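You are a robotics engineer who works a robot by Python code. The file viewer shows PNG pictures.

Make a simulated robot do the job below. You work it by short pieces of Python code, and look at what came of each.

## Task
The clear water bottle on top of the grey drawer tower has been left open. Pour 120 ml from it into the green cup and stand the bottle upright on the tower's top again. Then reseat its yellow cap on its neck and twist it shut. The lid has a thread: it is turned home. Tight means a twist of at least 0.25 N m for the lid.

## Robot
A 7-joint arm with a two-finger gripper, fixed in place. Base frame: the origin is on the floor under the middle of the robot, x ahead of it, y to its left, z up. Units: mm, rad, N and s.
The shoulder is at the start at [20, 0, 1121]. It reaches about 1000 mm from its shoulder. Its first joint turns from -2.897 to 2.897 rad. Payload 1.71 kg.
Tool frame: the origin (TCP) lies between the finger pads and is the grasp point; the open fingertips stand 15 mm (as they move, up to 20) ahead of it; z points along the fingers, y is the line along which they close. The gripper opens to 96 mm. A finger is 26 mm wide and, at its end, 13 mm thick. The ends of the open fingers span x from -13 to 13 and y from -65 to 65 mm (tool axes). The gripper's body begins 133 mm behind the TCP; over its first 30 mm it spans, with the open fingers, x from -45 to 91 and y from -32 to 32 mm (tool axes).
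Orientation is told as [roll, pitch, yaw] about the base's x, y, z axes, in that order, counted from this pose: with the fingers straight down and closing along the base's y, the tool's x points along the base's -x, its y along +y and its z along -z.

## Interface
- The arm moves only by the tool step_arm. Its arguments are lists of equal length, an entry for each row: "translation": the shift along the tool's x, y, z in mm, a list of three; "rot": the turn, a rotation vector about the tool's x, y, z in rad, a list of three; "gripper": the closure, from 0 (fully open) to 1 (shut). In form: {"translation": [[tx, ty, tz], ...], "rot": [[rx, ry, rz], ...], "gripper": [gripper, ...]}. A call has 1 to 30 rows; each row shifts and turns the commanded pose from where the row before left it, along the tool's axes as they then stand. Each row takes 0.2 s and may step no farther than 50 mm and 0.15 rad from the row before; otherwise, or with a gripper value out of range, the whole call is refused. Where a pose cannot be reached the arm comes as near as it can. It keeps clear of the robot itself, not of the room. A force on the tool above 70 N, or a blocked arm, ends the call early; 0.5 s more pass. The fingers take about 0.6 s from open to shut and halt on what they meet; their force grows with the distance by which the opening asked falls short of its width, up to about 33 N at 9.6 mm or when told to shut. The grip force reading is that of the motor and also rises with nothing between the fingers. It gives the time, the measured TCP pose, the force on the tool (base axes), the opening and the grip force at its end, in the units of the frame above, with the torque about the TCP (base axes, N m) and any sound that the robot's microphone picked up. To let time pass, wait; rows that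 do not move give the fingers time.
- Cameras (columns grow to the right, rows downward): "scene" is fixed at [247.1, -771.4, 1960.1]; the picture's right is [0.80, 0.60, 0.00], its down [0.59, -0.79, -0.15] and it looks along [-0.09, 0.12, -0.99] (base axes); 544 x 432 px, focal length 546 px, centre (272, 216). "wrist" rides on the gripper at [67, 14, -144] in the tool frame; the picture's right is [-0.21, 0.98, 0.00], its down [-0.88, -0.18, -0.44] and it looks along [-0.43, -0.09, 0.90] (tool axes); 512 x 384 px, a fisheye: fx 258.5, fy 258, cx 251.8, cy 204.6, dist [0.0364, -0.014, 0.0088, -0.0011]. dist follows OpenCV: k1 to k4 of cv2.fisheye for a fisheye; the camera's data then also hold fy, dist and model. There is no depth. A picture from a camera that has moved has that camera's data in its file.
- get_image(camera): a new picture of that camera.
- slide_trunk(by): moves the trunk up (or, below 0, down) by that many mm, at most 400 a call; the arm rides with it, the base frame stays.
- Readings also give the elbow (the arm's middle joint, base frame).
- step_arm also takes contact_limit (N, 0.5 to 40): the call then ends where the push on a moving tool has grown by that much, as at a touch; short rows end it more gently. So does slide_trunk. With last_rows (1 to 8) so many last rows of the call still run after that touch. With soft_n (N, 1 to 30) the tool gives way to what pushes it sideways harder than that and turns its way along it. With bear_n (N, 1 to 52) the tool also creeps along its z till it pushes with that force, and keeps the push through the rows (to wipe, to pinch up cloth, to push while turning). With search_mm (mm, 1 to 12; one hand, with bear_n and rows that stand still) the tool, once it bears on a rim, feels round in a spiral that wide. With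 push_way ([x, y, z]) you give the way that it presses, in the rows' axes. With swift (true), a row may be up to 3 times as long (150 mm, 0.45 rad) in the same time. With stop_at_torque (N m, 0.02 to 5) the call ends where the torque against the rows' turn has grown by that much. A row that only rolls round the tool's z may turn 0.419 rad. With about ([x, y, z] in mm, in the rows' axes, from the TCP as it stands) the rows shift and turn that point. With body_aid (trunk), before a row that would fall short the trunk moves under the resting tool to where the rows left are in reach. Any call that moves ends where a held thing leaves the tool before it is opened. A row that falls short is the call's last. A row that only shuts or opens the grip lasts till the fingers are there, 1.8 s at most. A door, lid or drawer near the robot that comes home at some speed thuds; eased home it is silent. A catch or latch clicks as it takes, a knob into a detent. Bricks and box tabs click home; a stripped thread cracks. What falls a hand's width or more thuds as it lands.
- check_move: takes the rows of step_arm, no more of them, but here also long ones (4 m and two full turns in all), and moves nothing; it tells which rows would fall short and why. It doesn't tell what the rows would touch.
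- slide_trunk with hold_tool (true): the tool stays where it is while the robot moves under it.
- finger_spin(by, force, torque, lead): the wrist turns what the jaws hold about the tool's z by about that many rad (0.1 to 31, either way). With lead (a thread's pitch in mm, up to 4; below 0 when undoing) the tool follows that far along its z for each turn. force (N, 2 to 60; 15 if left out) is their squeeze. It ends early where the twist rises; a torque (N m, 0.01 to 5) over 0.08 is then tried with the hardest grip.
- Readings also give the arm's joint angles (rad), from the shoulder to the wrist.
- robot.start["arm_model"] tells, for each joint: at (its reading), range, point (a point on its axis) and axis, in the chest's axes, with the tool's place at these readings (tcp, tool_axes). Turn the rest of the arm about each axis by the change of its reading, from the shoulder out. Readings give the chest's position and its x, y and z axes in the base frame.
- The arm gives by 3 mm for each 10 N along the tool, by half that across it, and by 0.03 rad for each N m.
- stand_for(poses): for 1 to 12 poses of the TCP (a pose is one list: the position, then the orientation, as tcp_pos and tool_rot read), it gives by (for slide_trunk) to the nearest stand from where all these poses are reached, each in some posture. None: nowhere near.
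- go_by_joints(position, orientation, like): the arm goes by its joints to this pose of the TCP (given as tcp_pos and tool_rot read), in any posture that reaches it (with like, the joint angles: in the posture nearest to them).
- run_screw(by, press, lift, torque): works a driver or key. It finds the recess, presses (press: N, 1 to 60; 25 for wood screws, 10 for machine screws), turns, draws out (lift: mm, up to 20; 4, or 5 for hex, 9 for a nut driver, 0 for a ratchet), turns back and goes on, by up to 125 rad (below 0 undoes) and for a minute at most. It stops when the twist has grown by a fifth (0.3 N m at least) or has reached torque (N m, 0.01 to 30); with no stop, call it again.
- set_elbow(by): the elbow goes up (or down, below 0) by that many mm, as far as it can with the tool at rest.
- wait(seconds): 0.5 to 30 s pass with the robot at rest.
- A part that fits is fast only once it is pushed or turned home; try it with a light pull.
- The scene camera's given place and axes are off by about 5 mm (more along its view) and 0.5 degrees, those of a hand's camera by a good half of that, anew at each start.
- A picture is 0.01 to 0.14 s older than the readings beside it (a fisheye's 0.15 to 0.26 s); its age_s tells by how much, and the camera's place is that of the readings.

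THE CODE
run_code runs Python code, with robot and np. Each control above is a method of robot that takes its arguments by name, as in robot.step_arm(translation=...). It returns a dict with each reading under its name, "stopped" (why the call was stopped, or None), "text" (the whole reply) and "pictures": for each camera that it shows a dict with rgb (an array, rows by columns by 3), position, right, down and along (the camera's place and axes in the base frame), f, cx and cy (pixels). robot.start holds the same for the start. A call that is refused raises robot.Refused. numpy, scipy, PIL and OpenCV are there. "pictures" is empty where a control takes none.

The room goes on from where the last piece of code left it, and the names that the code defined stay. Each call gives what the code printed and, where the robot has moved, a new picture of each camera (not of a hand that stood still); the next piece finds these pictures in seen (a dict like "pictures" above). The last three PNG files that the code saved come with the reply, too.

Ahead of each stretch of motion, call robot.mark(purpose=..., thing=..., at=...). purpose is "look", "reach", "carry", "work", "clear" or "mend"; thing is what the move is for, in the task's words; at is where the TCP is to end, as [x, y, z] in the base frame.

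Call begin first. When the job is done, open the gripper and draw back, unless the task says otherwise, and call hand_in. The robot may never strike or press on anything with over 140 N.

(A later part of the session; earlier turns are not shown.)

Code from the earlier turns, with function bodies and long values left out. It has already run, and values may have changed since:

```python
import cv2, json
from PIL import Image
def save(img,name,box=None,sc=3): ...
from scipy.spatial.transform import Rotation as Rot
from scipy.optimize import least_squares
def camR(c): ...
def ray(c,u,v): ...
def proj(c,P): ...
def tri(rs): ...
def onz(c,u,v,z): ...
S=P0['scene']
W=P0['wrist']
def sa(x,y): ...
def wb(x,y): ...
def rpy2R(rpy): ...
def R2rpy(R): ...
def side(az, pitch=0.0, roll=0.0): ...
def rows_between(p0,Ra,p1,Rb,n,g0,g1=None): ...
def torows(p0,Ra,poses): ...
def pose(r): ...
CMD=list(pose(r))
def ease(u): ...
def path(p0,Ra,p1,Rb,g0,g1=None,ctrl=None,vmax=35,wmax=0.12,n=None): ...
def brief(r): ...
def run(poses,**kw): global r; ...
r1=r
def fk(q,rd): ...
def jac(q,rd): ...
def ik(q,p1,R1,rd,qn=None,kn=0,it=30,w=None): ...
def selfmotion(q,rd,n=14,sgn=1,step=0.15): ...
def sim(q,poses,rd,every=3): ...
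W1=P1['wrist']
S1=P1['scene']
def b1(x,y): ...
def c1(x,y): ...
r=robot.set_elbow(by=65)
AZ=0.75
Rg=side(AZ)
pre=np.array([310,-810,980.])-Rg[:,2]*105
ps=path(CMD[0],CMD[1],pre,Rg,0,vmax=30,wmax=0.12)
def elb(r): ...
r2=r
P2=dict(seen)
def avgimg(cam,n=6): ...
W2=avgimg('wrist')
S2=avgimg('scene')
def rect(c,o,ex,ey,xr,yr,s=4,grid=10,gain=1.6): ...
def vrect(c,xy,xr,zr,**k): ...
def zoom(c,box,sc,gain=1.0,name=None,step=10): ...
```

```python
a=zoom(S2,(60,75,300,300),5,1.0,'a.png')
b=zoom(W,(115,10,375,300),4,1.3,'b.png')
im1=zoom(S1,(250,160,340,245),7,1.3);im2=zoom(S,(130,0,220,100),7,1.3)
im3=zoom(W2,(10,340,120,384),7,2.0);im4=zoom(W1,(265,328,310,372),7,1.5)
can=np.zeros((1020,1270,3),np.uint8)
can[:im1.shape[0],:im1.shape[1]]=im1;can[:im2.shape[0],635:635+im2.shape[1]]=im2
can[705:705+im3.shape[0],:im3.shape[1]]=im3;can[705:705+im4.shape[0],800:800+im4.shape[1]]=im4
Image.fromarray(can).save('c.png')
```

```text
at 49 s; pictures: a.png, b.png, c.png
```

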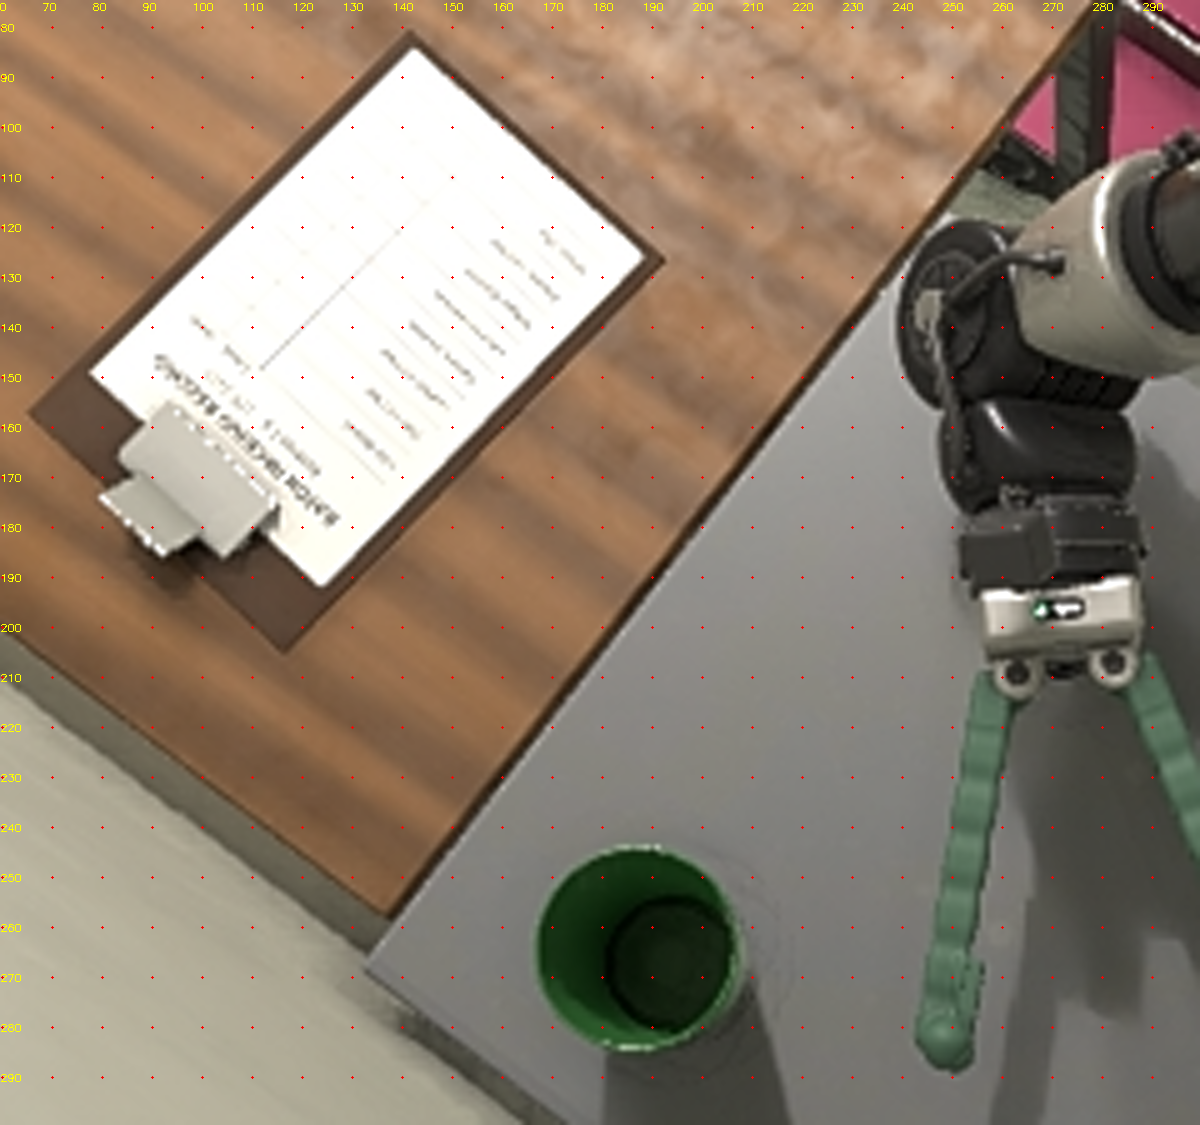

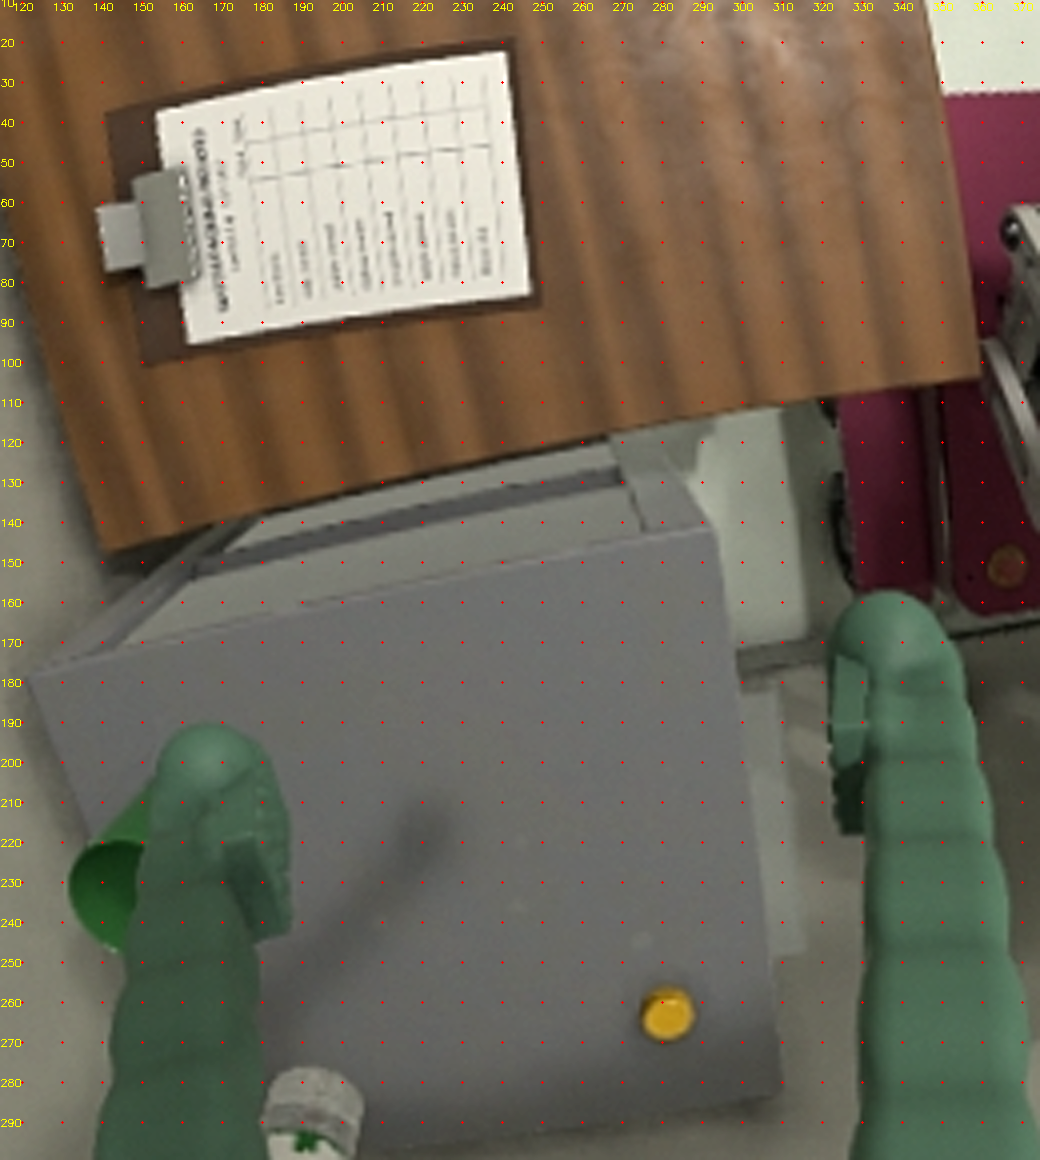

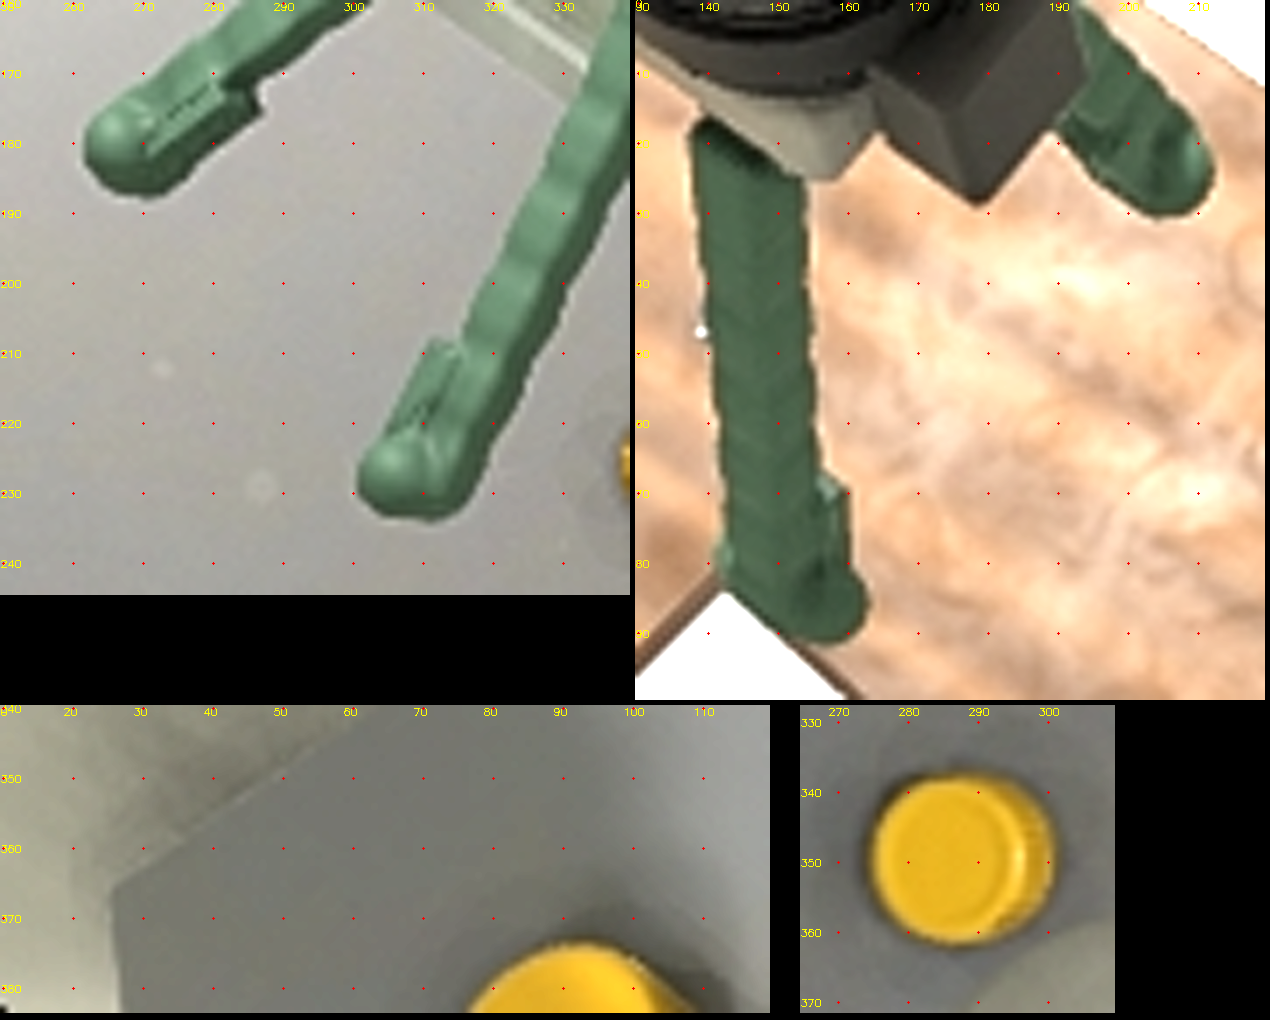

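```python
VIEWS={'W0':(W,robot.start),'W1':(W1,r1),'W2':(W2,r2)}
def corr(c,x):
    c=dict(c);Rc=camR(c)
    e=x[6:12] if c.get('model')=='fisheye' else x[0:6]
    c['position']=np.array(c['position'])+Rc@e[:3]
    Rn=Rc@Rot.from_rotvec(e[3:]/1000).as_matrix()
    c['right'],c['down'],c['along']=Rn.T
    return c
OBS={'p1':{'S':(142.3,83.9),'W0':(240.8,22.3)},'p2':{'S':(188.6,125.9),'W0':(247.1,82.8)},
'p3':{'S':(123.7,191.8),'W0':(161.4,95.3),'W1':(440.0,123.8)},'p4':{'S':(77.4,148.9),'W0':(153.4,37.4),'W1':(483.8,93.4)},
'A':{'S':(132.5,267.8),'W0':(121.3,179.0),'W1':(340.7,96.4)},'B':{'S':(404.6,227.7),'W0':(310.2,282.0),'W2':(25.5,365.5)},
'cap':{'S':(346.7,226.2),'W0':(281.4,263.7),'W1':(285.6,349.6)},'ring':{'S':(291.9,345.2),'W1':(126.0,170.5),'W2':(225.8,60.0)},
's1':{'S':(321.7,213.8),'W0':(274.8,244.5)},'s2':{'S':(286.8,229.0),'W0':(244,236.2)}}
TIPS=[('W',None,-1,1,(166.0,201.5)),('W',None,1,1,(336.3,170.7)),('S',r2,1,1,(248.0,281.7)),('S',r2,-1,1,(312.6,274.4)),('S',r1,1,1,(266.8,180.3)),('S',r1,-1,1,(305.8,227.3)),('S',robot.start,-1,-1,(157,85.3)),('S',robot.start,1,-1,(206.2,24.3))]
def inv_vrect(c,xy,pts):
    d=np.r_[np.array(xy)-c['position'][:2],0];d/=np.linalg.norm(d);ex=np.cross(d,[0,0,1.])
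    return [tuple(proj(c,np.r_[xy,0]+a*ex+np.array([0,0,z]))[0]) for a,z in pts]
RIM={'S':[(166.8,264),(208.3,264),(187.5,243.5),(187.5,284.6)],
'W1':[c1(*p) for p in [(140,440),(470,178),(618,275),(300,560),(500,482),(250,270),(190,537)]],
'W2':inv_vrect(W2,(85,-811),[(-44.5,975),(-10,989.6),(-10,961.0),(-30,963.2),(-30,986.2),(0,961.2)])}
names=list(OBS)
def cams(x):
    d={k:corr(v[0],x) for k,v in VIEWS.items()};d['S']=corr(S,x);return d
def resid(x,verbose=False):
    cs=cams(x);res=[]
    res+=list(x[0:3]/[5,5,8])+list(x[3:6]/8)+list(x[6:9]/3)+list(x[9:12]/5)
    tip=x[12:15];cup=x[15:19];P=x[19:].reshape(-1,3)
    res+=[(tip[0]-4)/2,(tip[1]-56.5)/2,(tip[2]-6)/2]
    for n,p in zip(names,P):
        for v,uv in OBS[n].items():
            e=proj(cs[v],p)[0]-uv;res+=list(e/0.6)
            if verbose: print(n,v,e.round(1),end='; ')
    for cam,rd,sy,sx,uv in TIPS:
        p,R=pose(rd or r2);e=proj(cs['S' if cam=='S' else 'W2'],p+R@(tip*[sx,sy,1]))[0]-uv;res+=list(e/1.0)
        if verbose: print('tip',cam,e.round(1),end='; ')
    for v,l in RIM.items():
        for uv in l:
            e=np.linalg.norm(onz(cs[v],*uv,cup[2])[:2]-cup[:2])-cup[3];res.append(e/1.2)
            if verbose: print('rim',v,round(e,1),end='; ')
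    zs=[P[names.index(n)][2] for n in ('A','B','s1','s2')];res+=list((np.array(zs)-np.mean(zs))/0.5)
    return np.array(res)
def bundle():
    cs=cams(np.zeros(12))
    x0=np.r_[np.zeros(12),4,56.5,6,86,-811,979,36,np.concatenate([tri([ray(cs[v],*uv) for v,uv in OBS[n].items()])[0] for n in names])]
    so=least_squares(resid,x0,loss='soft_l1');x=so.x
    resid(x,True);print()
    sd=np.sqrt(np.diag(np.linalg.inv(so.jac.T@so.jac)))
    print('cam',x[:12].round(1),sd[:12].round(1));print('tip',x[12:15],'cup',x[15:19],sd[15:19])
    for n,p,s_ in zip(names,x[19:].reshape(-1,3),sd[19:].reshape(-1,3)): print(n,p.round(1),s_.round(1))
    return x
XC=bundle()
```

```text
p1 S [ 0.1 -0. ]; p1 W0 [-0.1 -0.1]; p2 S [-0.1  0. ]; p2 W0 [0.1 0. ]; p3 S [-0.   0.1]; p3 W0 [ 0.3 -0.2]; p3 W1 [-0.2 -0.1]; p4 S [0.2 0.1]; p4 W0 [ 0.1 -0.3]; p4 W1 [-0.1 -0.1]; A S [ 0.1 -0.1]; A W0 [-0.1 -0.4]; A W1 [-0.4  0.1]; B S [-0.4  0.1]; B W0 [0.3 0.9]; B W2 [-0.1  0. ]; cap S [-0.1 -0. ]; cap W0 [ 0.2 -0.2]; cap W1 [-0.2 -0. ]; ring S [ 0.2 -0. ]; ring W1 [0.1 2.6]; ring W2 [ 0.5 -0.4]; s1 S [0.  0.2]; s1 W0 [ 0.1 -0.2]; s2 S [-0.   0.3]; s2 W0 [ 0.3 -0.2]; tip W [0.3 0.2]; tip W [-0.1 -0.7]; tip S [1.  1.3]; tip S [0.3 1.4]; tip S [ 0.5 -0.4]; tip S [ 0.9 -0.3]; tip S [-0.5  0.1]; tip S [-0.3 -0.3]; rim S -0.9; rim S 0.7; rim S -1.6; rim S 0.6; rim W1 -1.7; rim W1 1.5; rim W1 1.0; rim W1 -1.4; rim W1 0.2; rim W1 -0.7; rim W1 -2.4; rim W2 1.8; rim W2 -0.1; rim W2 -0.0; rim W2 1.7; rim W2 0.7; rim W2 -0.3; 
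cam [-1.  -2.5 -4.  -5.3 -1.1  7.   3.2  0.7 -4.8 -1.4 -4.5 -6.6] [3.2 3.8 3.4 4.1 3.3 2.8 0.9 1.2 1.4 2.5 2.7 3.2]
tip [ 7.187 57.184  2.907] cup [  84.366 -813.571  978.895   37.47 ] [1.121 1.619 1.68  0.491]
p1 [-290.6 -556.2  755.6] [3.5 2.3 9.8]
p2 [-144.5 -571.6  749. ] [1.8 2.  6.7]
p3 [-167.1 -781.3  751.3] [1.8 2.3 3.6]
p4 [-315.5 -766.1  749.3] [2.6 2.6 4.1]
A [ -14.1 -889.1  877.4] [1.3 2.1 1.9]
B [ 374.1 -503.1  877.3] [2.1 1.1 1.9]
cap [ 279.1 -570.9  887.3] [1.5 1.  3. ]
ring [ 313.7 -812.7 1077.3] [1.3 1.4 1.2]
s1 [ 224.8 -578.6  877.4] [1.6 1.3 1.9]
s2 [ 186.6 -645.4  877.4] [1.5 1.4 1.9]
at 49 s; pictures: none, as the robot has not moved
```

```python
def sync(): CMD[:]=pose(r)
def cw(c): return corr(c,XC)
sync()
B0=np.array([313.5,-812.3,877.4])
pg=np.array([B0[0],B0[1],972.])+Rg[:,2]*3
robot.mark(purpose='reach',thing='clear water bottle',at=pg.round().tolist())
run(path(CMD[0],CMD[1],pg,Rg,0,vmax=20));print('elbow',elb(r),r['chest position'])
r3=r;W3=avgimg('wrist',4);S3=avgimg('scene',4)
zoom(S3,(240,270,345,385),9,1.4,'a.png')
Image.fromarray(vrect(cw(W3),B0[:2],(-70,70),(850,1120),s=4)).save('b.png')
```

```text
{'t': 51.4, 'tcp_pos': [318.0, -813.8, 970.9], 'tool_rot': [1.454, 1.568, -2.505], 'wrist_force': [1.0, 0.4, 0.0], 'torque': [0.01, 0.0, 0.0], 'finger_gap': 96.1, 'grip_force': 0.0, 'joint angles': [1.079, 1.346, -0.632, 1.225, -0.356, -1.23, -2.347], 'elbow': [190.6, -362.3, 1180.5]}
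err [ 2.5  0.7 -1.1] [ 0.003 -0.    -0.003]
elbow [ 207. -362. 1177.] [18.0, -0.4, 1120.1]
view [ 0.756 -0.654  0.   ] ex [-0.654 -0.756  0.   ] cam [ 202.071 -715.889 1039.613] dist 147.34820273039756
at 51 s; pictures: scene, wrist, a.png, b.png
```

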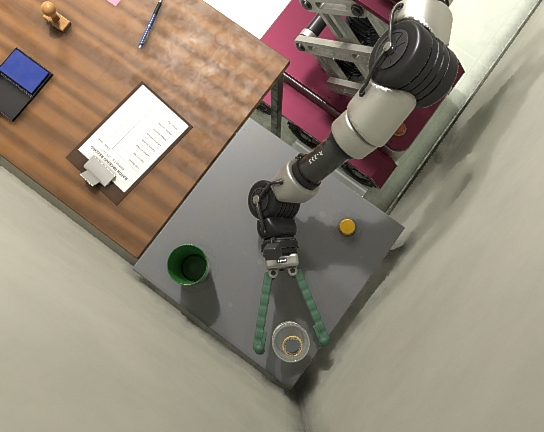

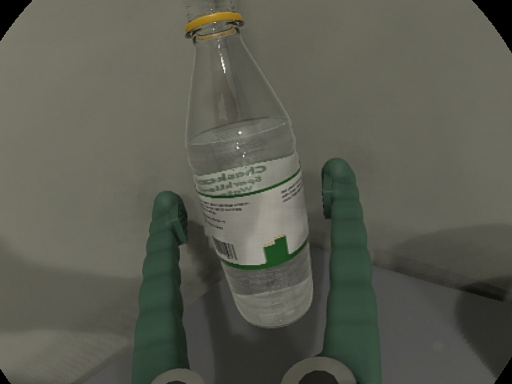

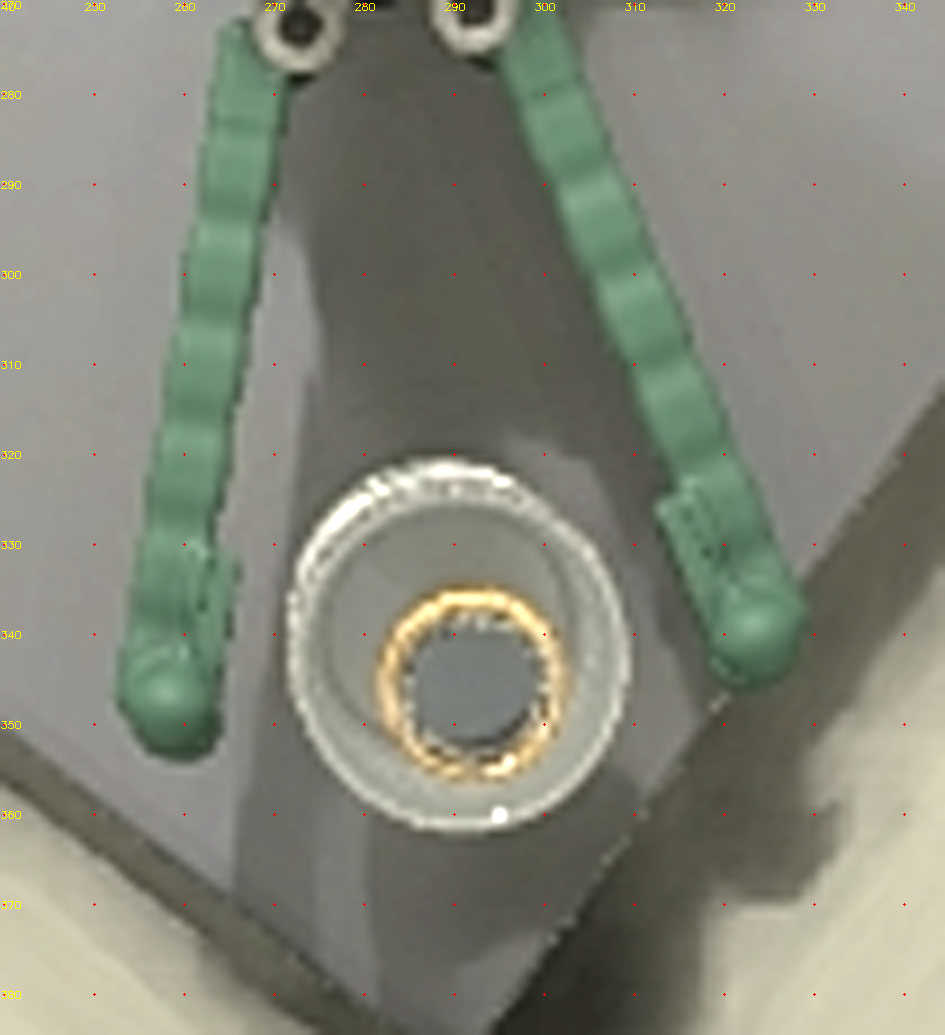

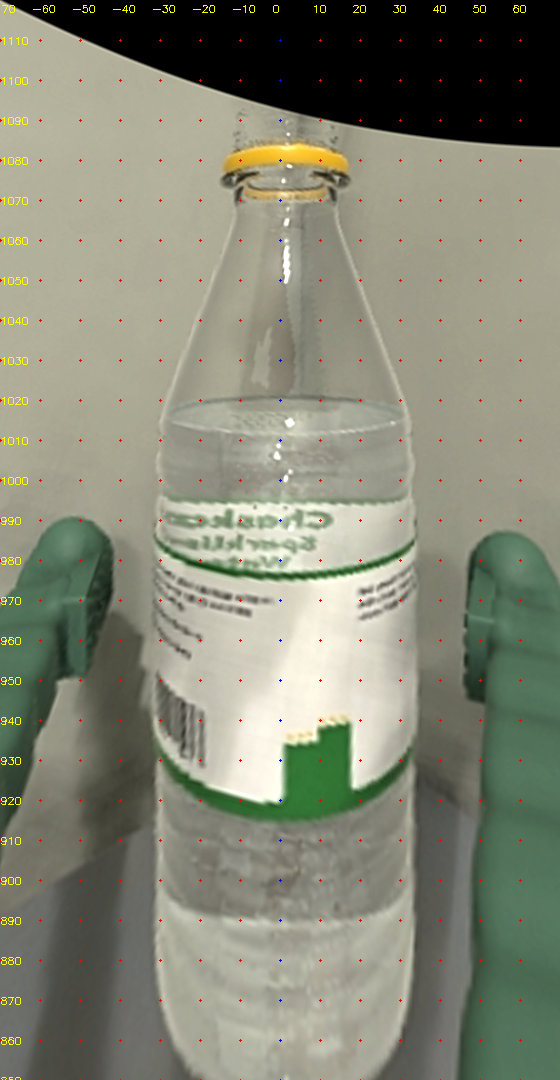

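```python
for c,rd in ((W,robot.start),(W1,r1),(W2,r2),(W3,r3)):
    p,R=pose(rd);print(R.T@(c['position']-p),Rot.from_matrix(R.T@camR(c)).as_rotvec(), 'fk-tcp',fk(rd['joint angles'],rd)[0]-p)
p,R=pose(r3)
for sy in (-1,1): print(proj(cw(W3),p+R@(XC[12:15]*[1,sy,1])),proj(cw(S3),p+R@(XC[12:15]*[1,sy,1])))
print(R)
r=robot.wait(seconds=15);brief(r);TARE=np.array(r['mean force'])
```

```text
[  67.669   13.759 -144.949] [-0.33  -0.409  1.745] fk-tcp [0.123 1.349 1.207]
[  66.948   15.4   -144.85 ] [-0.329 -0.41   1.745] fk-tcp [-1.727  1.061 -0.071]
[  67.007   12.262 -145.078] [-0.332 -0.409  1.741] fk-tcp [-0.148  1.713  0.801]
[  67.813   14.348 -146.156] [-0.334 -0.409  1.744] fk-tcp [-1.864  0.886  0.347]
[[164.26  202.627]] [[324.167 340.16 ]]
[[332.441 170.646]] [[259.797 347.902]]
[[ 0.002 -0.729  0.684]
 [ 0.002 -0.684 -0.729]
 [ 1.     0.003 -0.   ]]
{'t': 66.4, 'tcp_pos': [317.8, -813.7, 971.1], 'tool_rot': [1.395, 1.568, -2.566], 'wrist_force': [-1.5, 0.8, 1.1], 'mean force': [0.04, -0.05, 0.0], 'torque': [-0.01, 0.02, -0.01], 'finger_gap': 96.1, 'grip_force': 0.1, 'joint angles': [1.079, 1.344, -0.634, 1.225, -0.356, -1.23, -2.347], 'elbow': [190.6, -362.3, 1180.5]}
at 66 s; pictures: scene, wrist
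```

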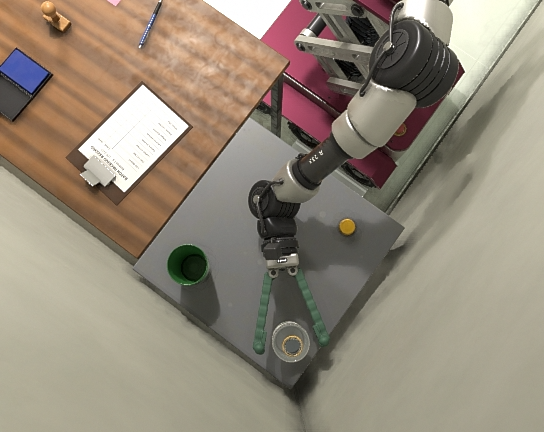

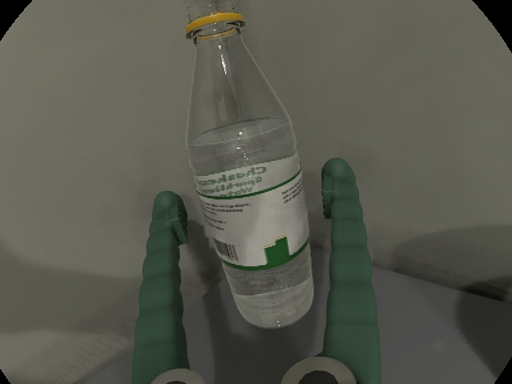

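```python
sync()
G=0.42
robot.mark(purpose='reach',thing='clear water bottle',at=CMD[0].round().tolist())
run([(CMD[0],CMD[1],g) for g in (0.2,0.3,G,G,G)])
r4=r;W4=avgimg('wrist',4);S4=avgimg('scene',4)
zoom(S4,(240,270,345,385),9,1.4,'a.png')
Image.fromarray(vrect(cw(W4),B0[:2],(-70,70),(850,1120),s=4)).save('b.png')
```

```text
{'t': 68.2, 'tcp_pos': [317.0, -814.3, 971.0], 'tool_rot': [1.148, 1.568, -2.815], 'wrist_force': [-0.5, -0.8, 0.4], 'mean force': [-0.15, -0.34, 0.41], 'torque': [0.03, -0.02, -0.04], 'finger_gap': 62.8, 'grip_force': 20.6, 'joint angles': [1.079, 1.346, -0.634, 1.222, -0.356, -1.227, -2.347], 'elbow': [190.6, -362.3, 1180.5]}
err [-0.8 -0.6 -0.1] [-0.002 -0.001  0.   ]
view [ 0.762 -0.647  0.   ] ex [-0.647 -0.762  0.   ] cam [ 202.074 -717.68  1038.417] dist 146.18058321986246
at 68 s; pictures: scene, wrist, a.png, b.png
```

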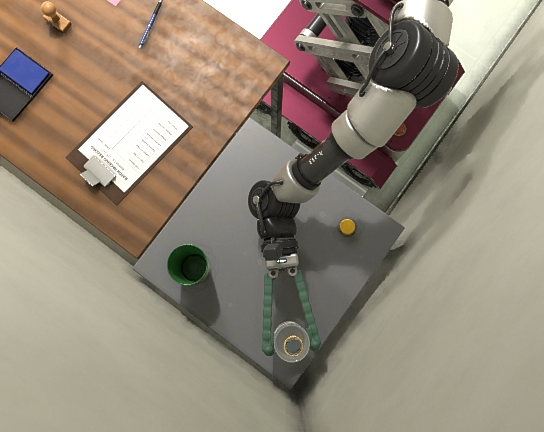

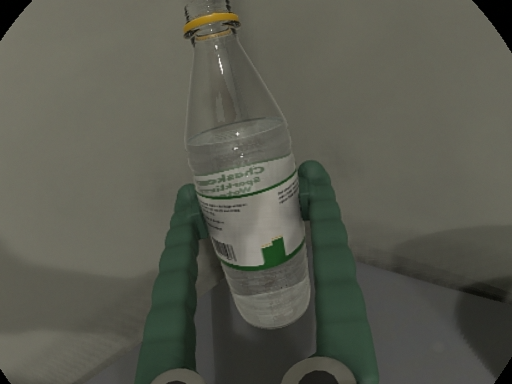

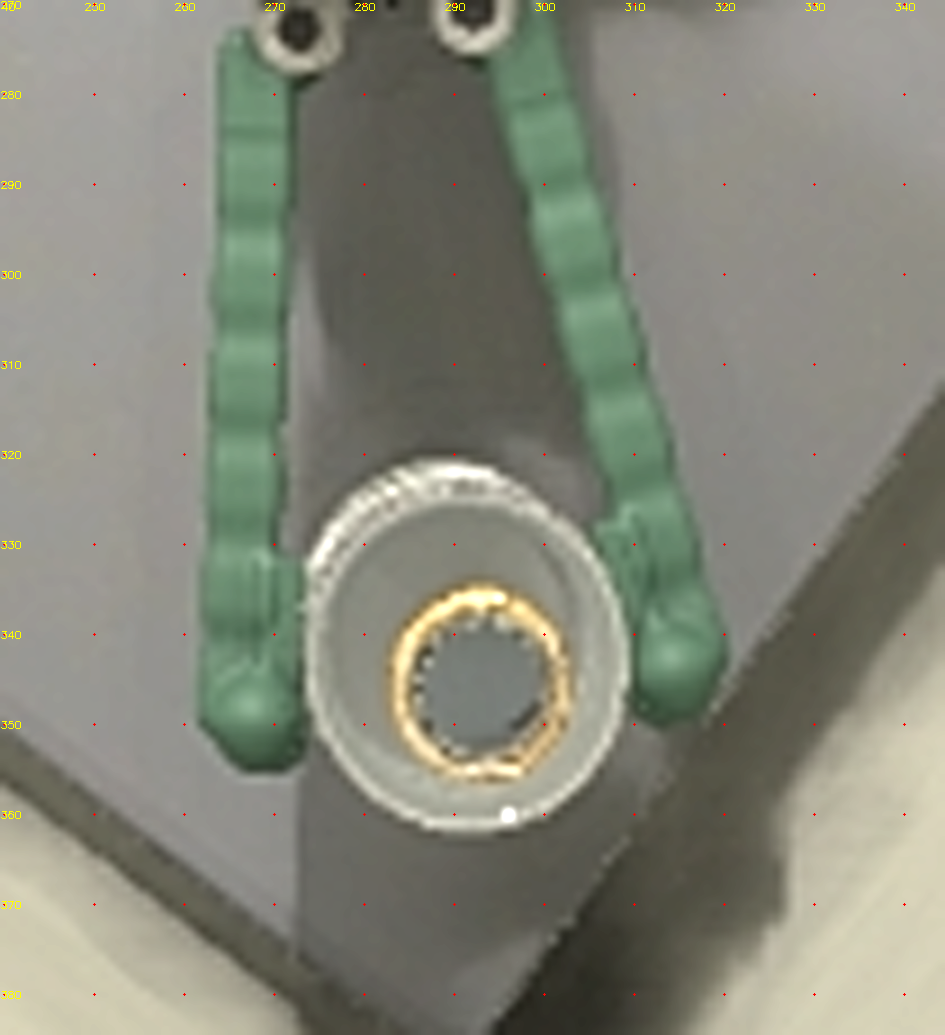

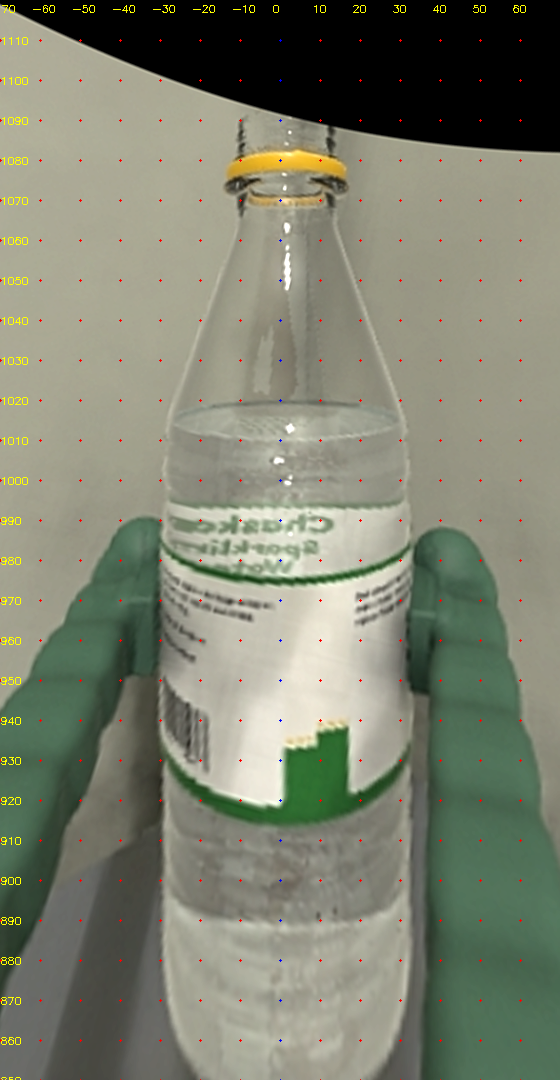

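```python
H=213.;HG=93.6;ZB=-4.0
hp=[0,4,12,130,139,190,213];rin=[20,26.5,30.3,30.3,29.3,11.3,10.8];rout=[24,29,31.8,31.8,30.5,12.5,12.5]
hh=np.arange(2.25,H,0.5);rr=np.interp(hh,hp,rin)
def volbelow(th,lev):
    # water under the plane that lies lev mm above the lip's lowest inner point
    t=((H-hh)*np.cos(th)+lev)/np.sin(th)-rin[-1]
    u=np.clip(t/rr,-1,1)
    return float(np.sum(rr**2*(np.pi-np.arccos(u)+u*np.sqrt(1-u*u)))*0.5/1000)
def volup(h): return float(np.sum(np.pi*rr[hh<h]**2)*0.5/1000)
V0=volup(138.5);print('V0',V0,'cap',volup(H))
for d in range(50,92,2): print(d,round(V0-volbelow(np.radians(d),0),1),end=' | ')
CUP=np.array([85,-813.]);RIMZ=979.;ZT=877.4
def bsurf():
    h=np.r_[np.arange(0,H+.1,3),197,200,203];ro=np.r_[np.interp(h[:-3],hp,rout),16.5,16.5,16.5];a=np.linspace(0,2*np.pi,36,endpoint=False)
    return np.stack([np.repeat(h-HG,36),np.outer(ro,np.cos(a)).ravel(),np.outer(ro,np.sin(a)).ravel()+ZB],1)
BS=bsurf()
def clear(p,R):
    P=p+BS@R.T;rad=np.linalg.norm(P[:,:2]-CUP,axis=1)
    rc=np.interp(P[:,2],[ZT,RIMZ],[29,37.5])
    d=np.hypot(np.maximum(rad-rc,0),np.maximum(P[:,2]-RIMZ,0))
    return round(d.min(),1),round(P[:,2].min()-ZT,1),round(395-P[:,0].max(),1),round(P[:,1].min()+897,1)
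LIP=np.array([H-HG,12.,ZB]);AZP=0.45
DP=-np.array([np.cos(AZP),np.sin(AZP),0])
def pourpose(deg):
    R=side(AZP,0,np.radians(deg))
    back=np.interp(deg,[45,60,90],[22,9,9]);up=np.interp(deg,[45,52,60,70,80,90],[44,39,34,27,21,17])
    lip=np.r_[CUP,RIMZ+up]-DP*back
    return lip-R@LIP,R
print()
for d in (45,50,55,60,70,80,88): print(d,pourpose(d)[0].round(0),clear(*pourpose(d)))
sync()
p0,Ra=CMD
p1,Rb=pourpose(50)
lift=[(p0+[0,0,z],Ra,G) for z in (1.5,5)]
n=22;rv=Rot.from_matrix(side(AZ).T@side(AZP)).as_rotvec()
car=[]
for k in range(1,n+1):
    u=ease(k/n);c0_,c1_,c2_,c3_=p0,p0+[0,0,45],p1+[45,22,28],p1
    pp=(1-u)**3*c0_+3*(1-u)**2*u*c1_+3*(1-u)*u*u*c2_+u**3*c3_
    v=ease(np.clip((k/n-0.18)/0.82,0,1))
    car.append((pp,side(AZ+(AZP-AZ)*v,0,np.radians(50)*v),G))
for x in car[::2]: print(x[0].round(0),clear(x[0],x[1]))
q=sim(np.array(r['joint angles']),car+[(*pourpose(d),G) for d in range(52,90,4)],r,every=4)
```

```text
V0 388.2974562789841 cap 468.823869295159
50 -75.6 | 52 -75.1 | 54 -74.6 | 56 -73.9 | 58 -72.9 | 60 -71.4 | 62 -69.1 | 64 -65.5 | 66 -60.7 | 68 -54.4 | 70 -46.4 | 72 -36.1 | 74 -22.8 | 76 -5.1 | 78 19.0 | 80 52.1 | 82 91.9 | 84 135.1 | 86 179.5 | 88 223.8 | 90 266.5 | 
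45 [ 190. -767.  947.] (np.float64(12.2), np.float64(-14.0), np.float64(127.5), np.float64(84.6))
50 [ 192. -766.  952.] (np.float64(10.7), np.float64(-5.0), np.float64(122.2), np.float64(82.8))
55 [ 193. -765.  957.] (np.float64(9.2), np.float64(5.4), np.float64(118.2), np.float64(81.0))
60 [ 193. -765.  964.] (np.float64(7.7), np.float64(16.8), np.float64(115.4), np.float64(79.0))
70 [ 200. -762.  976.] (np.float64(9.9), np.float64(41.2), np.float64(105.2), np.float64(78.3))
80 [ 203. -761.  991.] (np.float64(11.5), np.float64(68.2), np.float64(100.0), np.float64(77.6))
88 [ 203. -761. 1005.] (np.float64(12.7), np.float64(92.6), np.float64(99.4), np.float64(76.8))
[ 317. -814.  972.] (np.float64(160.0), np.float64(0.8), np.float64(49.0), np.float64(53.9))
[ 316. -814.  977.] (np.float64(159.4), np.float64(6.2), np.float64(49.6), np.float64(54.4))
[ 313. -811.  985.] (np.float64(156.2), np.float64(13.5), np.float64(52.3), np.float64(57.0))
[ 305. -804.  991.] (np.float64(148.6), np.float64(18.2), np.float64(57.1), np.float64(62.3))
[ 291. -794.  992.] (np.float64(135.2), np.float64(18.5), np.float64(65.0), np.float64(70.7))
[ 271. -782.  989.] (np.float64(115.3), np.float64(14.9), np.float64(76.2), np.float64(80.5))
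[ 250. -771.  981.] (np.float64(90.4), np.float64(9.1), np.float64(89.2), np.float64(87.4))
[ 229. -764.  972.] (np.float64(65.3), np.float64(3.3), np.float64(101.2), np.float64(89.6))
[ 211. -762.  963.] (np.float64(42.4), np.float64(-1.1), np.float64(111.3), np.float64(88.8))
[ 199. -763.  956.] (np.float64(23.3), np.float64(-3.9), np.float64(118.2), np.float64(85.9))
[ 193. -765.  952.] (np.float64(12.2), np.float64(-4.9), np.float64(121.8), np.float64(83.2))
1 [ 317. -814.  972.] [ 1.08  1.35 -0.63  1.22 -0.35 -1.23 -2.35] elbow [ 207. -363. 1176.] wrist [ 142. -626.  972.]
5 [ 313. -811.  985.] [ 1.07  1.32 -0.64  1.26 -0.37 -1.24 -2.33] elbow [ 208. -360. 1189.] wrist [ 138. -622.  985.]
9 [ 291. -794.  992.] [ 1.08  1.24 -0.59  1.4  -0.36 -1.27 -2.25] elbow [ 207. -354. 1217.] wrist [ 126. -596.  992.]
13 [ 250. -771.  981.] [ 1.12  1.18 -0.51  1.57 -0.32 -1.32 -2.11] elbow [ 192. -354. 1239.] wrist [ 105. -559.  981.]
17 [ 211. -762.  963.] [ 1.19  1.17 -0.41  1.65 -0.28 -1.34 -1.96] elbow [ 168. -362. 1243.] wrist [  87. -537.  963.]
21 [ 193. -765.  952.] [ 1.24  1.18 -0.36  1.65 -0.25 -1.33 -1.86] elbow [ 153. -368. 1240.] wrist [  80. -534.  952.]
25 [ 193. -765.  964.] [ 1.27  1.14 -0.3   1.66 -0.28 -1.31 -1.72] elbow [ 141. -367. 1254.] wrist [  82. -534.  964.]
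29 [ 202. -761.  985.] [ 1.32  1.07 -0.21  1.7  -0.31 -1.27 -1.51] elbow [ 124. -362. 1278.] wrist [  90. -530.  985.]
32 [ 203. -761. 1005.] [ 1.37  1.02 -0.14  1.72 -0.34 -1.23 -1.34] elbow [ 109. -357. 1297.] wrist [  91. -529. 1005.]
at 68 s; pictures: none, as the robot has not moved
```

```python
def pourpose(deg):
    R=side(AZP,0,np.radians(deg))
    back=np.interp(deg,[45,60,75,90],[14,10,9,9]);up=np.interp(deg,[45,60,70,76,82,90],[85,58,36,26,20,17])
    lip=np.r_[CUP,RIMZ+up]-DP*back
    return lip-R@LIP,R
for d in (50,60,65,70,76,80,84,88): print(d,pourpose(d)[0].round(0),clear(*pourpose(d)))
p0,Ra=CMD
p1,Rb=pourpose(60)
n=26;car=[]
for k in range(1,n+1):
    u=ease(k/n);c0_,c1_,c2_,c3_=p0,p0+[0,0,55],p1+[45,22,18],p1
    pp=(1-u)**3*c0_+3*(1-u)**2*u*c1_+3*(1-u)*u*u*c2_+u**3*c3_
    v=ease(np.clip((k/n-0.18)/0.82,0,1))
    car.append((pp,side(AZ+(AZP-AZ)*v,0,np.radians(60)*v),G))
cl=np.array([clear(x[0],x[1]) for x in car]);print(cl[4:].min(0))
print(robot.check_move(**torows(p0,Ra,car))['text'])
robot.mark(purpose='carry',thing='clear water bottle to the green cup',at=p1.round().tolist())
run(car);print('elbow',elb(r),r['chest position'])
if not r['stopped']:
    r=robot.wait(seconds=1.5)
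    r=robot.wait(seconds=20);brief(r);WB=[r['mean force'][2]]
```

```text
50 [ 187. -768.  987.] (np.float64(24.7), np.float64(30.5), np.float64(126.7), np.float64(80.7))
60 [ 194. -765.  988.] (np.float64(24.0), np.float64(40.8), np.float64(114.5), np.float64(79.4))
65 [ 197. -763.  986.] (np.float64(21.3), np.float64(45.1), np.float64(109.0), np.float64(78.9))
70 [ 200. -762.  985.] (np.float64(17.1), np.float64(50.2), np.float64(104.9), np.float64(78.4))
76 [ 202. -761.  988.] (np.float64(13.2), np.float64(59.8), np.float64(101.5), np.float64(77.9))
80 [ 203. -761.  992.] (np.float64(12.3), np.float64(69.2), np.float64(100.0), np.float64(77.6))
84 [ 203. -760.  998.] (np.float64(12.4), np.float64(80.1), np.float64(99.3), np.float64(77.2))
88 [ 203. -761. 1005.] (np.float64(12.7), np.float64(92.5), np.float64(99.4), np.float64(76.8))
[24.  13.9 51.  55.7]
every row is in reach
{'t': 73.9, 'tcp_pos': [193.5, -765.1, 989.1], 'tool_rot': [-1.569, 0.525, 0.456], 'wrist_force': [0.4, -0.4, -4.6], 'torque': [-0.05, 0.04, -0.01], 'finger_gap': 62.8, 'grip_force': 20.9, 'joint angles': [1.253, 1.084, -0.335, 1.695, -0.297, -1.292, -1.688], 'elbow': [122.9, -356.1, 1277.9]}
err [-0.8 -0.4  1.4] [ 0.001 -0.005 -0.001]
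elbow [ 145. -358. 1272.] [18.3, -0.9, 1118.0]
{'t': 95.4, 'tcp_pos': [193.3, -763.4, 988.9], 'tool_rot': [-1.569, 0.525, 0.456], 'wrist_force': [0.3, 0.3, -4.4], 'mean force': [-0.05, 0.02, -4.13], 'torque': [0.01, 0.05, 0.03], 'finger_gap': 62.8, 'grip_force': 21.3, 'joint angles': [1.253, 1.086, -0.335, 1.693, -0.297, -1.29, -1.688], 'elbow': [124.1, -357.4, 1274.3]}
at 95 s; pictures: scene, wrist
```

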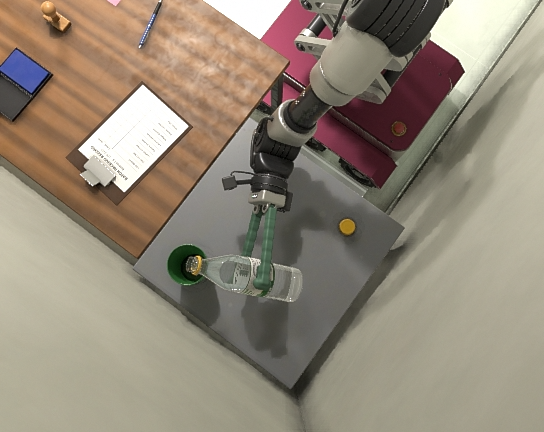

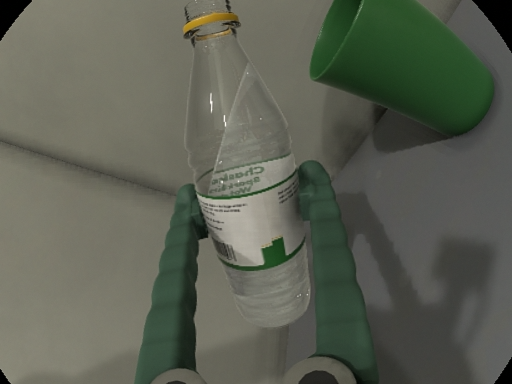

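```python
r=robot.wait(seconds=30);print(r['mean force']);WB.append(r['mean force'][2])
r=robot.wait(seconds=30);print(r['mean force']);WB.append(r['mean force'][2])
W_0=np.average(WB,weights=[20,30,30]);print('baseline',W_0)
def pourview(n=3):
    global Wp,Sp
    Wp=avgimg('wrist',n);Sp=avgimg('scene',n)
    p,R=pose(r);o=p+R@np.array([0,0,ZB]);o[2]=0
    im=rect(cw(Wp),o,DP,[0,0,1.],(-110,170),(900,1080),s=4,gain=1.7)
    Image.fromarray(im).save('a.png')
    box=(155,230,245,300);sc=12
    im=zoom(Sp,box,sc,1.5)
    lip=p+R@LIP
    for P,col in ((lip,(255,0,255)),(np.r_[lip[:2],RIMZ],(0,255,255)),(np.r_[CUP,RIMZ],(255,255,255))):
        uv=proj(cw(Sp),P)[0];cv2.circle(im,(int((uv[0]-box[0]+.5)*sc),int((uv[1]-box[1]+.5)*sc)),4,col,-1)
    Image.fromarray(im).save('b.png')
    print('tilt',np.degrees(np.arccos(R[2,0])).round(2),'lip',lip.round(1))
pourview()
```

```text
[0.03, 0.02, -4.15]
[-0.01, 0.01, -4.11]
baseline -4.130000000000001
tilt 59.92 lip [  93.4 -807.9 1038.4]
at 155 s; pictures: scene, wrist, a.png, b.png
```

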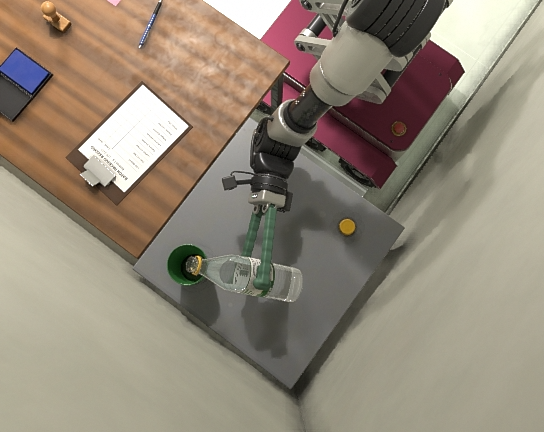

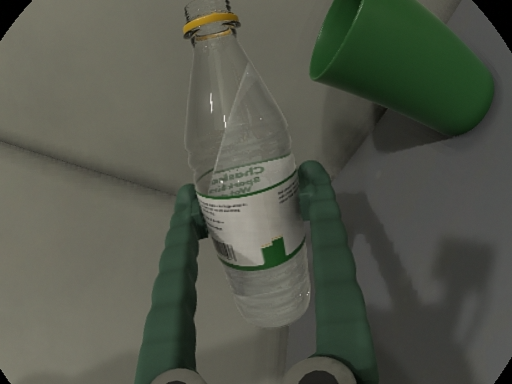

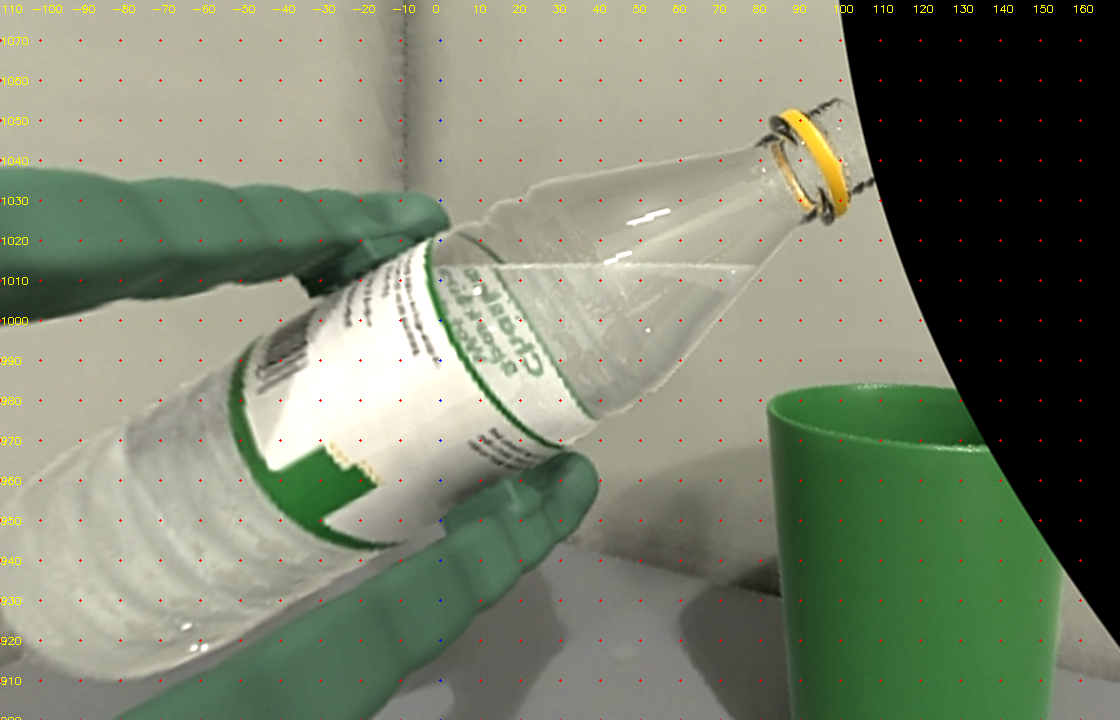

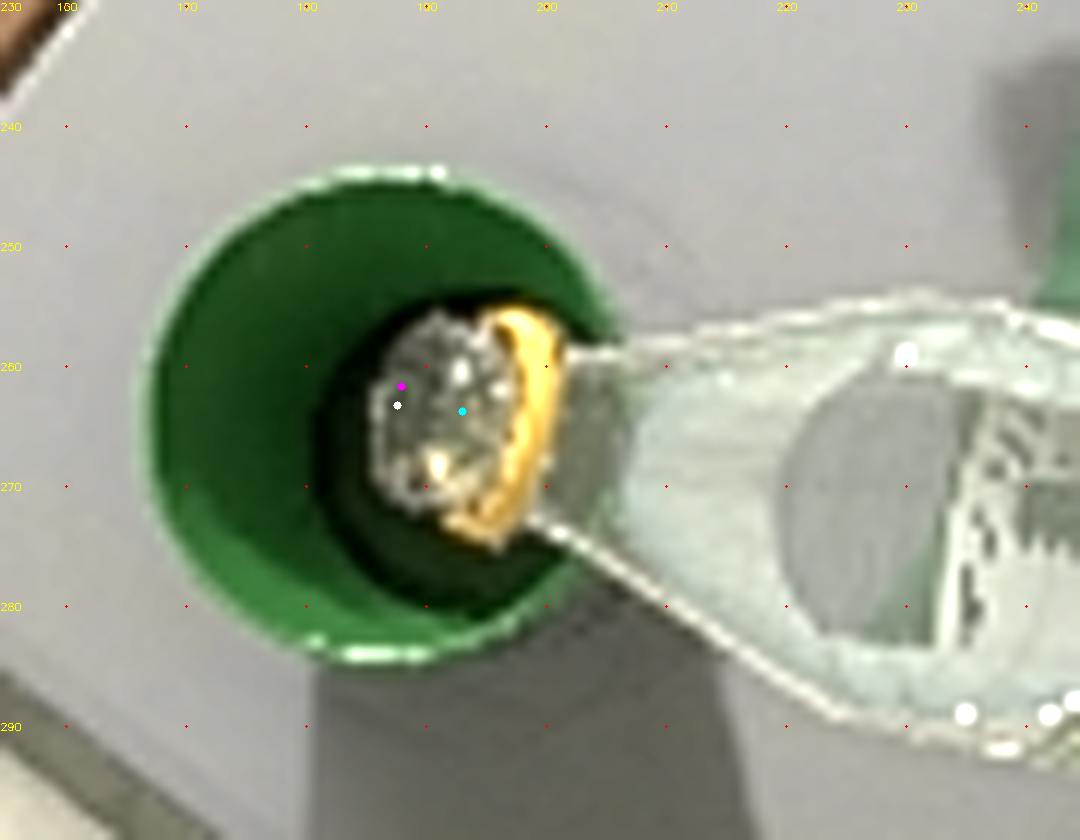

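```python
from scipy.optimize import brentq
print('model level',brentq(lambda l:volbelow(np.radians(60),l)-V0,-60,0))
TILT=60.
def tilt_to(deg,rate):
    global TILT
    n=max(2,int(np.ceil(abs(deg-TILT)/rate/0.2)))
    ps=[(*pourpose(TILT+(deg-TILT)*ease(k/n)),G) for k in range(1,n+1)]
    TILT=deg
    return run(ps)
def poured(T):
    global r
    r=robot.wait(seconds=T);v=(r['mean force'][2]-W_0)/9.81*1000
    print('t',r['t'],'mean over',T,'s:',r['mean force'],'ml',round(v,1),[l for l in r['text'].split('\n') if 'sound' in l or 'heard' in l or 'micro' in l]);return v
robot.mark(purpose='work',thing='pour water into the green cup',at=pourpose(83)[0].round().tolist())
tilt_to(78.5,4.5)
Wq=r['pictures'].get('wrist')
poured(2);poured(3);poured(5)
pourview()
if Wq is not None: save(Wq['rgb'],'c.png',(170,0,420,150),4)
```

```text
model level -24.430711941508125
{'t': 160.0, 'tcp_pos': [201.3, -759.7, 990.6], 'tool_rot': [-1.568, 0.209, 0.454], 'wrist_force': [-0.1, 1.1, -5.0], 'torque': [-0.04, 0.05, 0.02], 'finger_gap': 62.8, 'grip_force': 20.5, 'joint angles': [1.319, 1.051, -0.213, 1.71, -0.319, -1.26, -1.468], 'elbow': [104.3, -358.1, 1285.3]}
err [-1.1  1.1  0.1] [-0.002 -0.004 -0.008]
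t 162.4 mean over 2 s: [0.02, -0.05, -4.12] ml 1.0 []
t 165.7 mean over 3 s: [0.0, 0.11, -4.16] ml -3.1 []
t 171.1 mean over 5 s: [-0.15, -0.04, -4.06] ml 7.1 []
tilt 78.03 lip [  92.4 -808.2 1003.7]
at 173 s; pictures: scene, wrist, a.png, b.png
```

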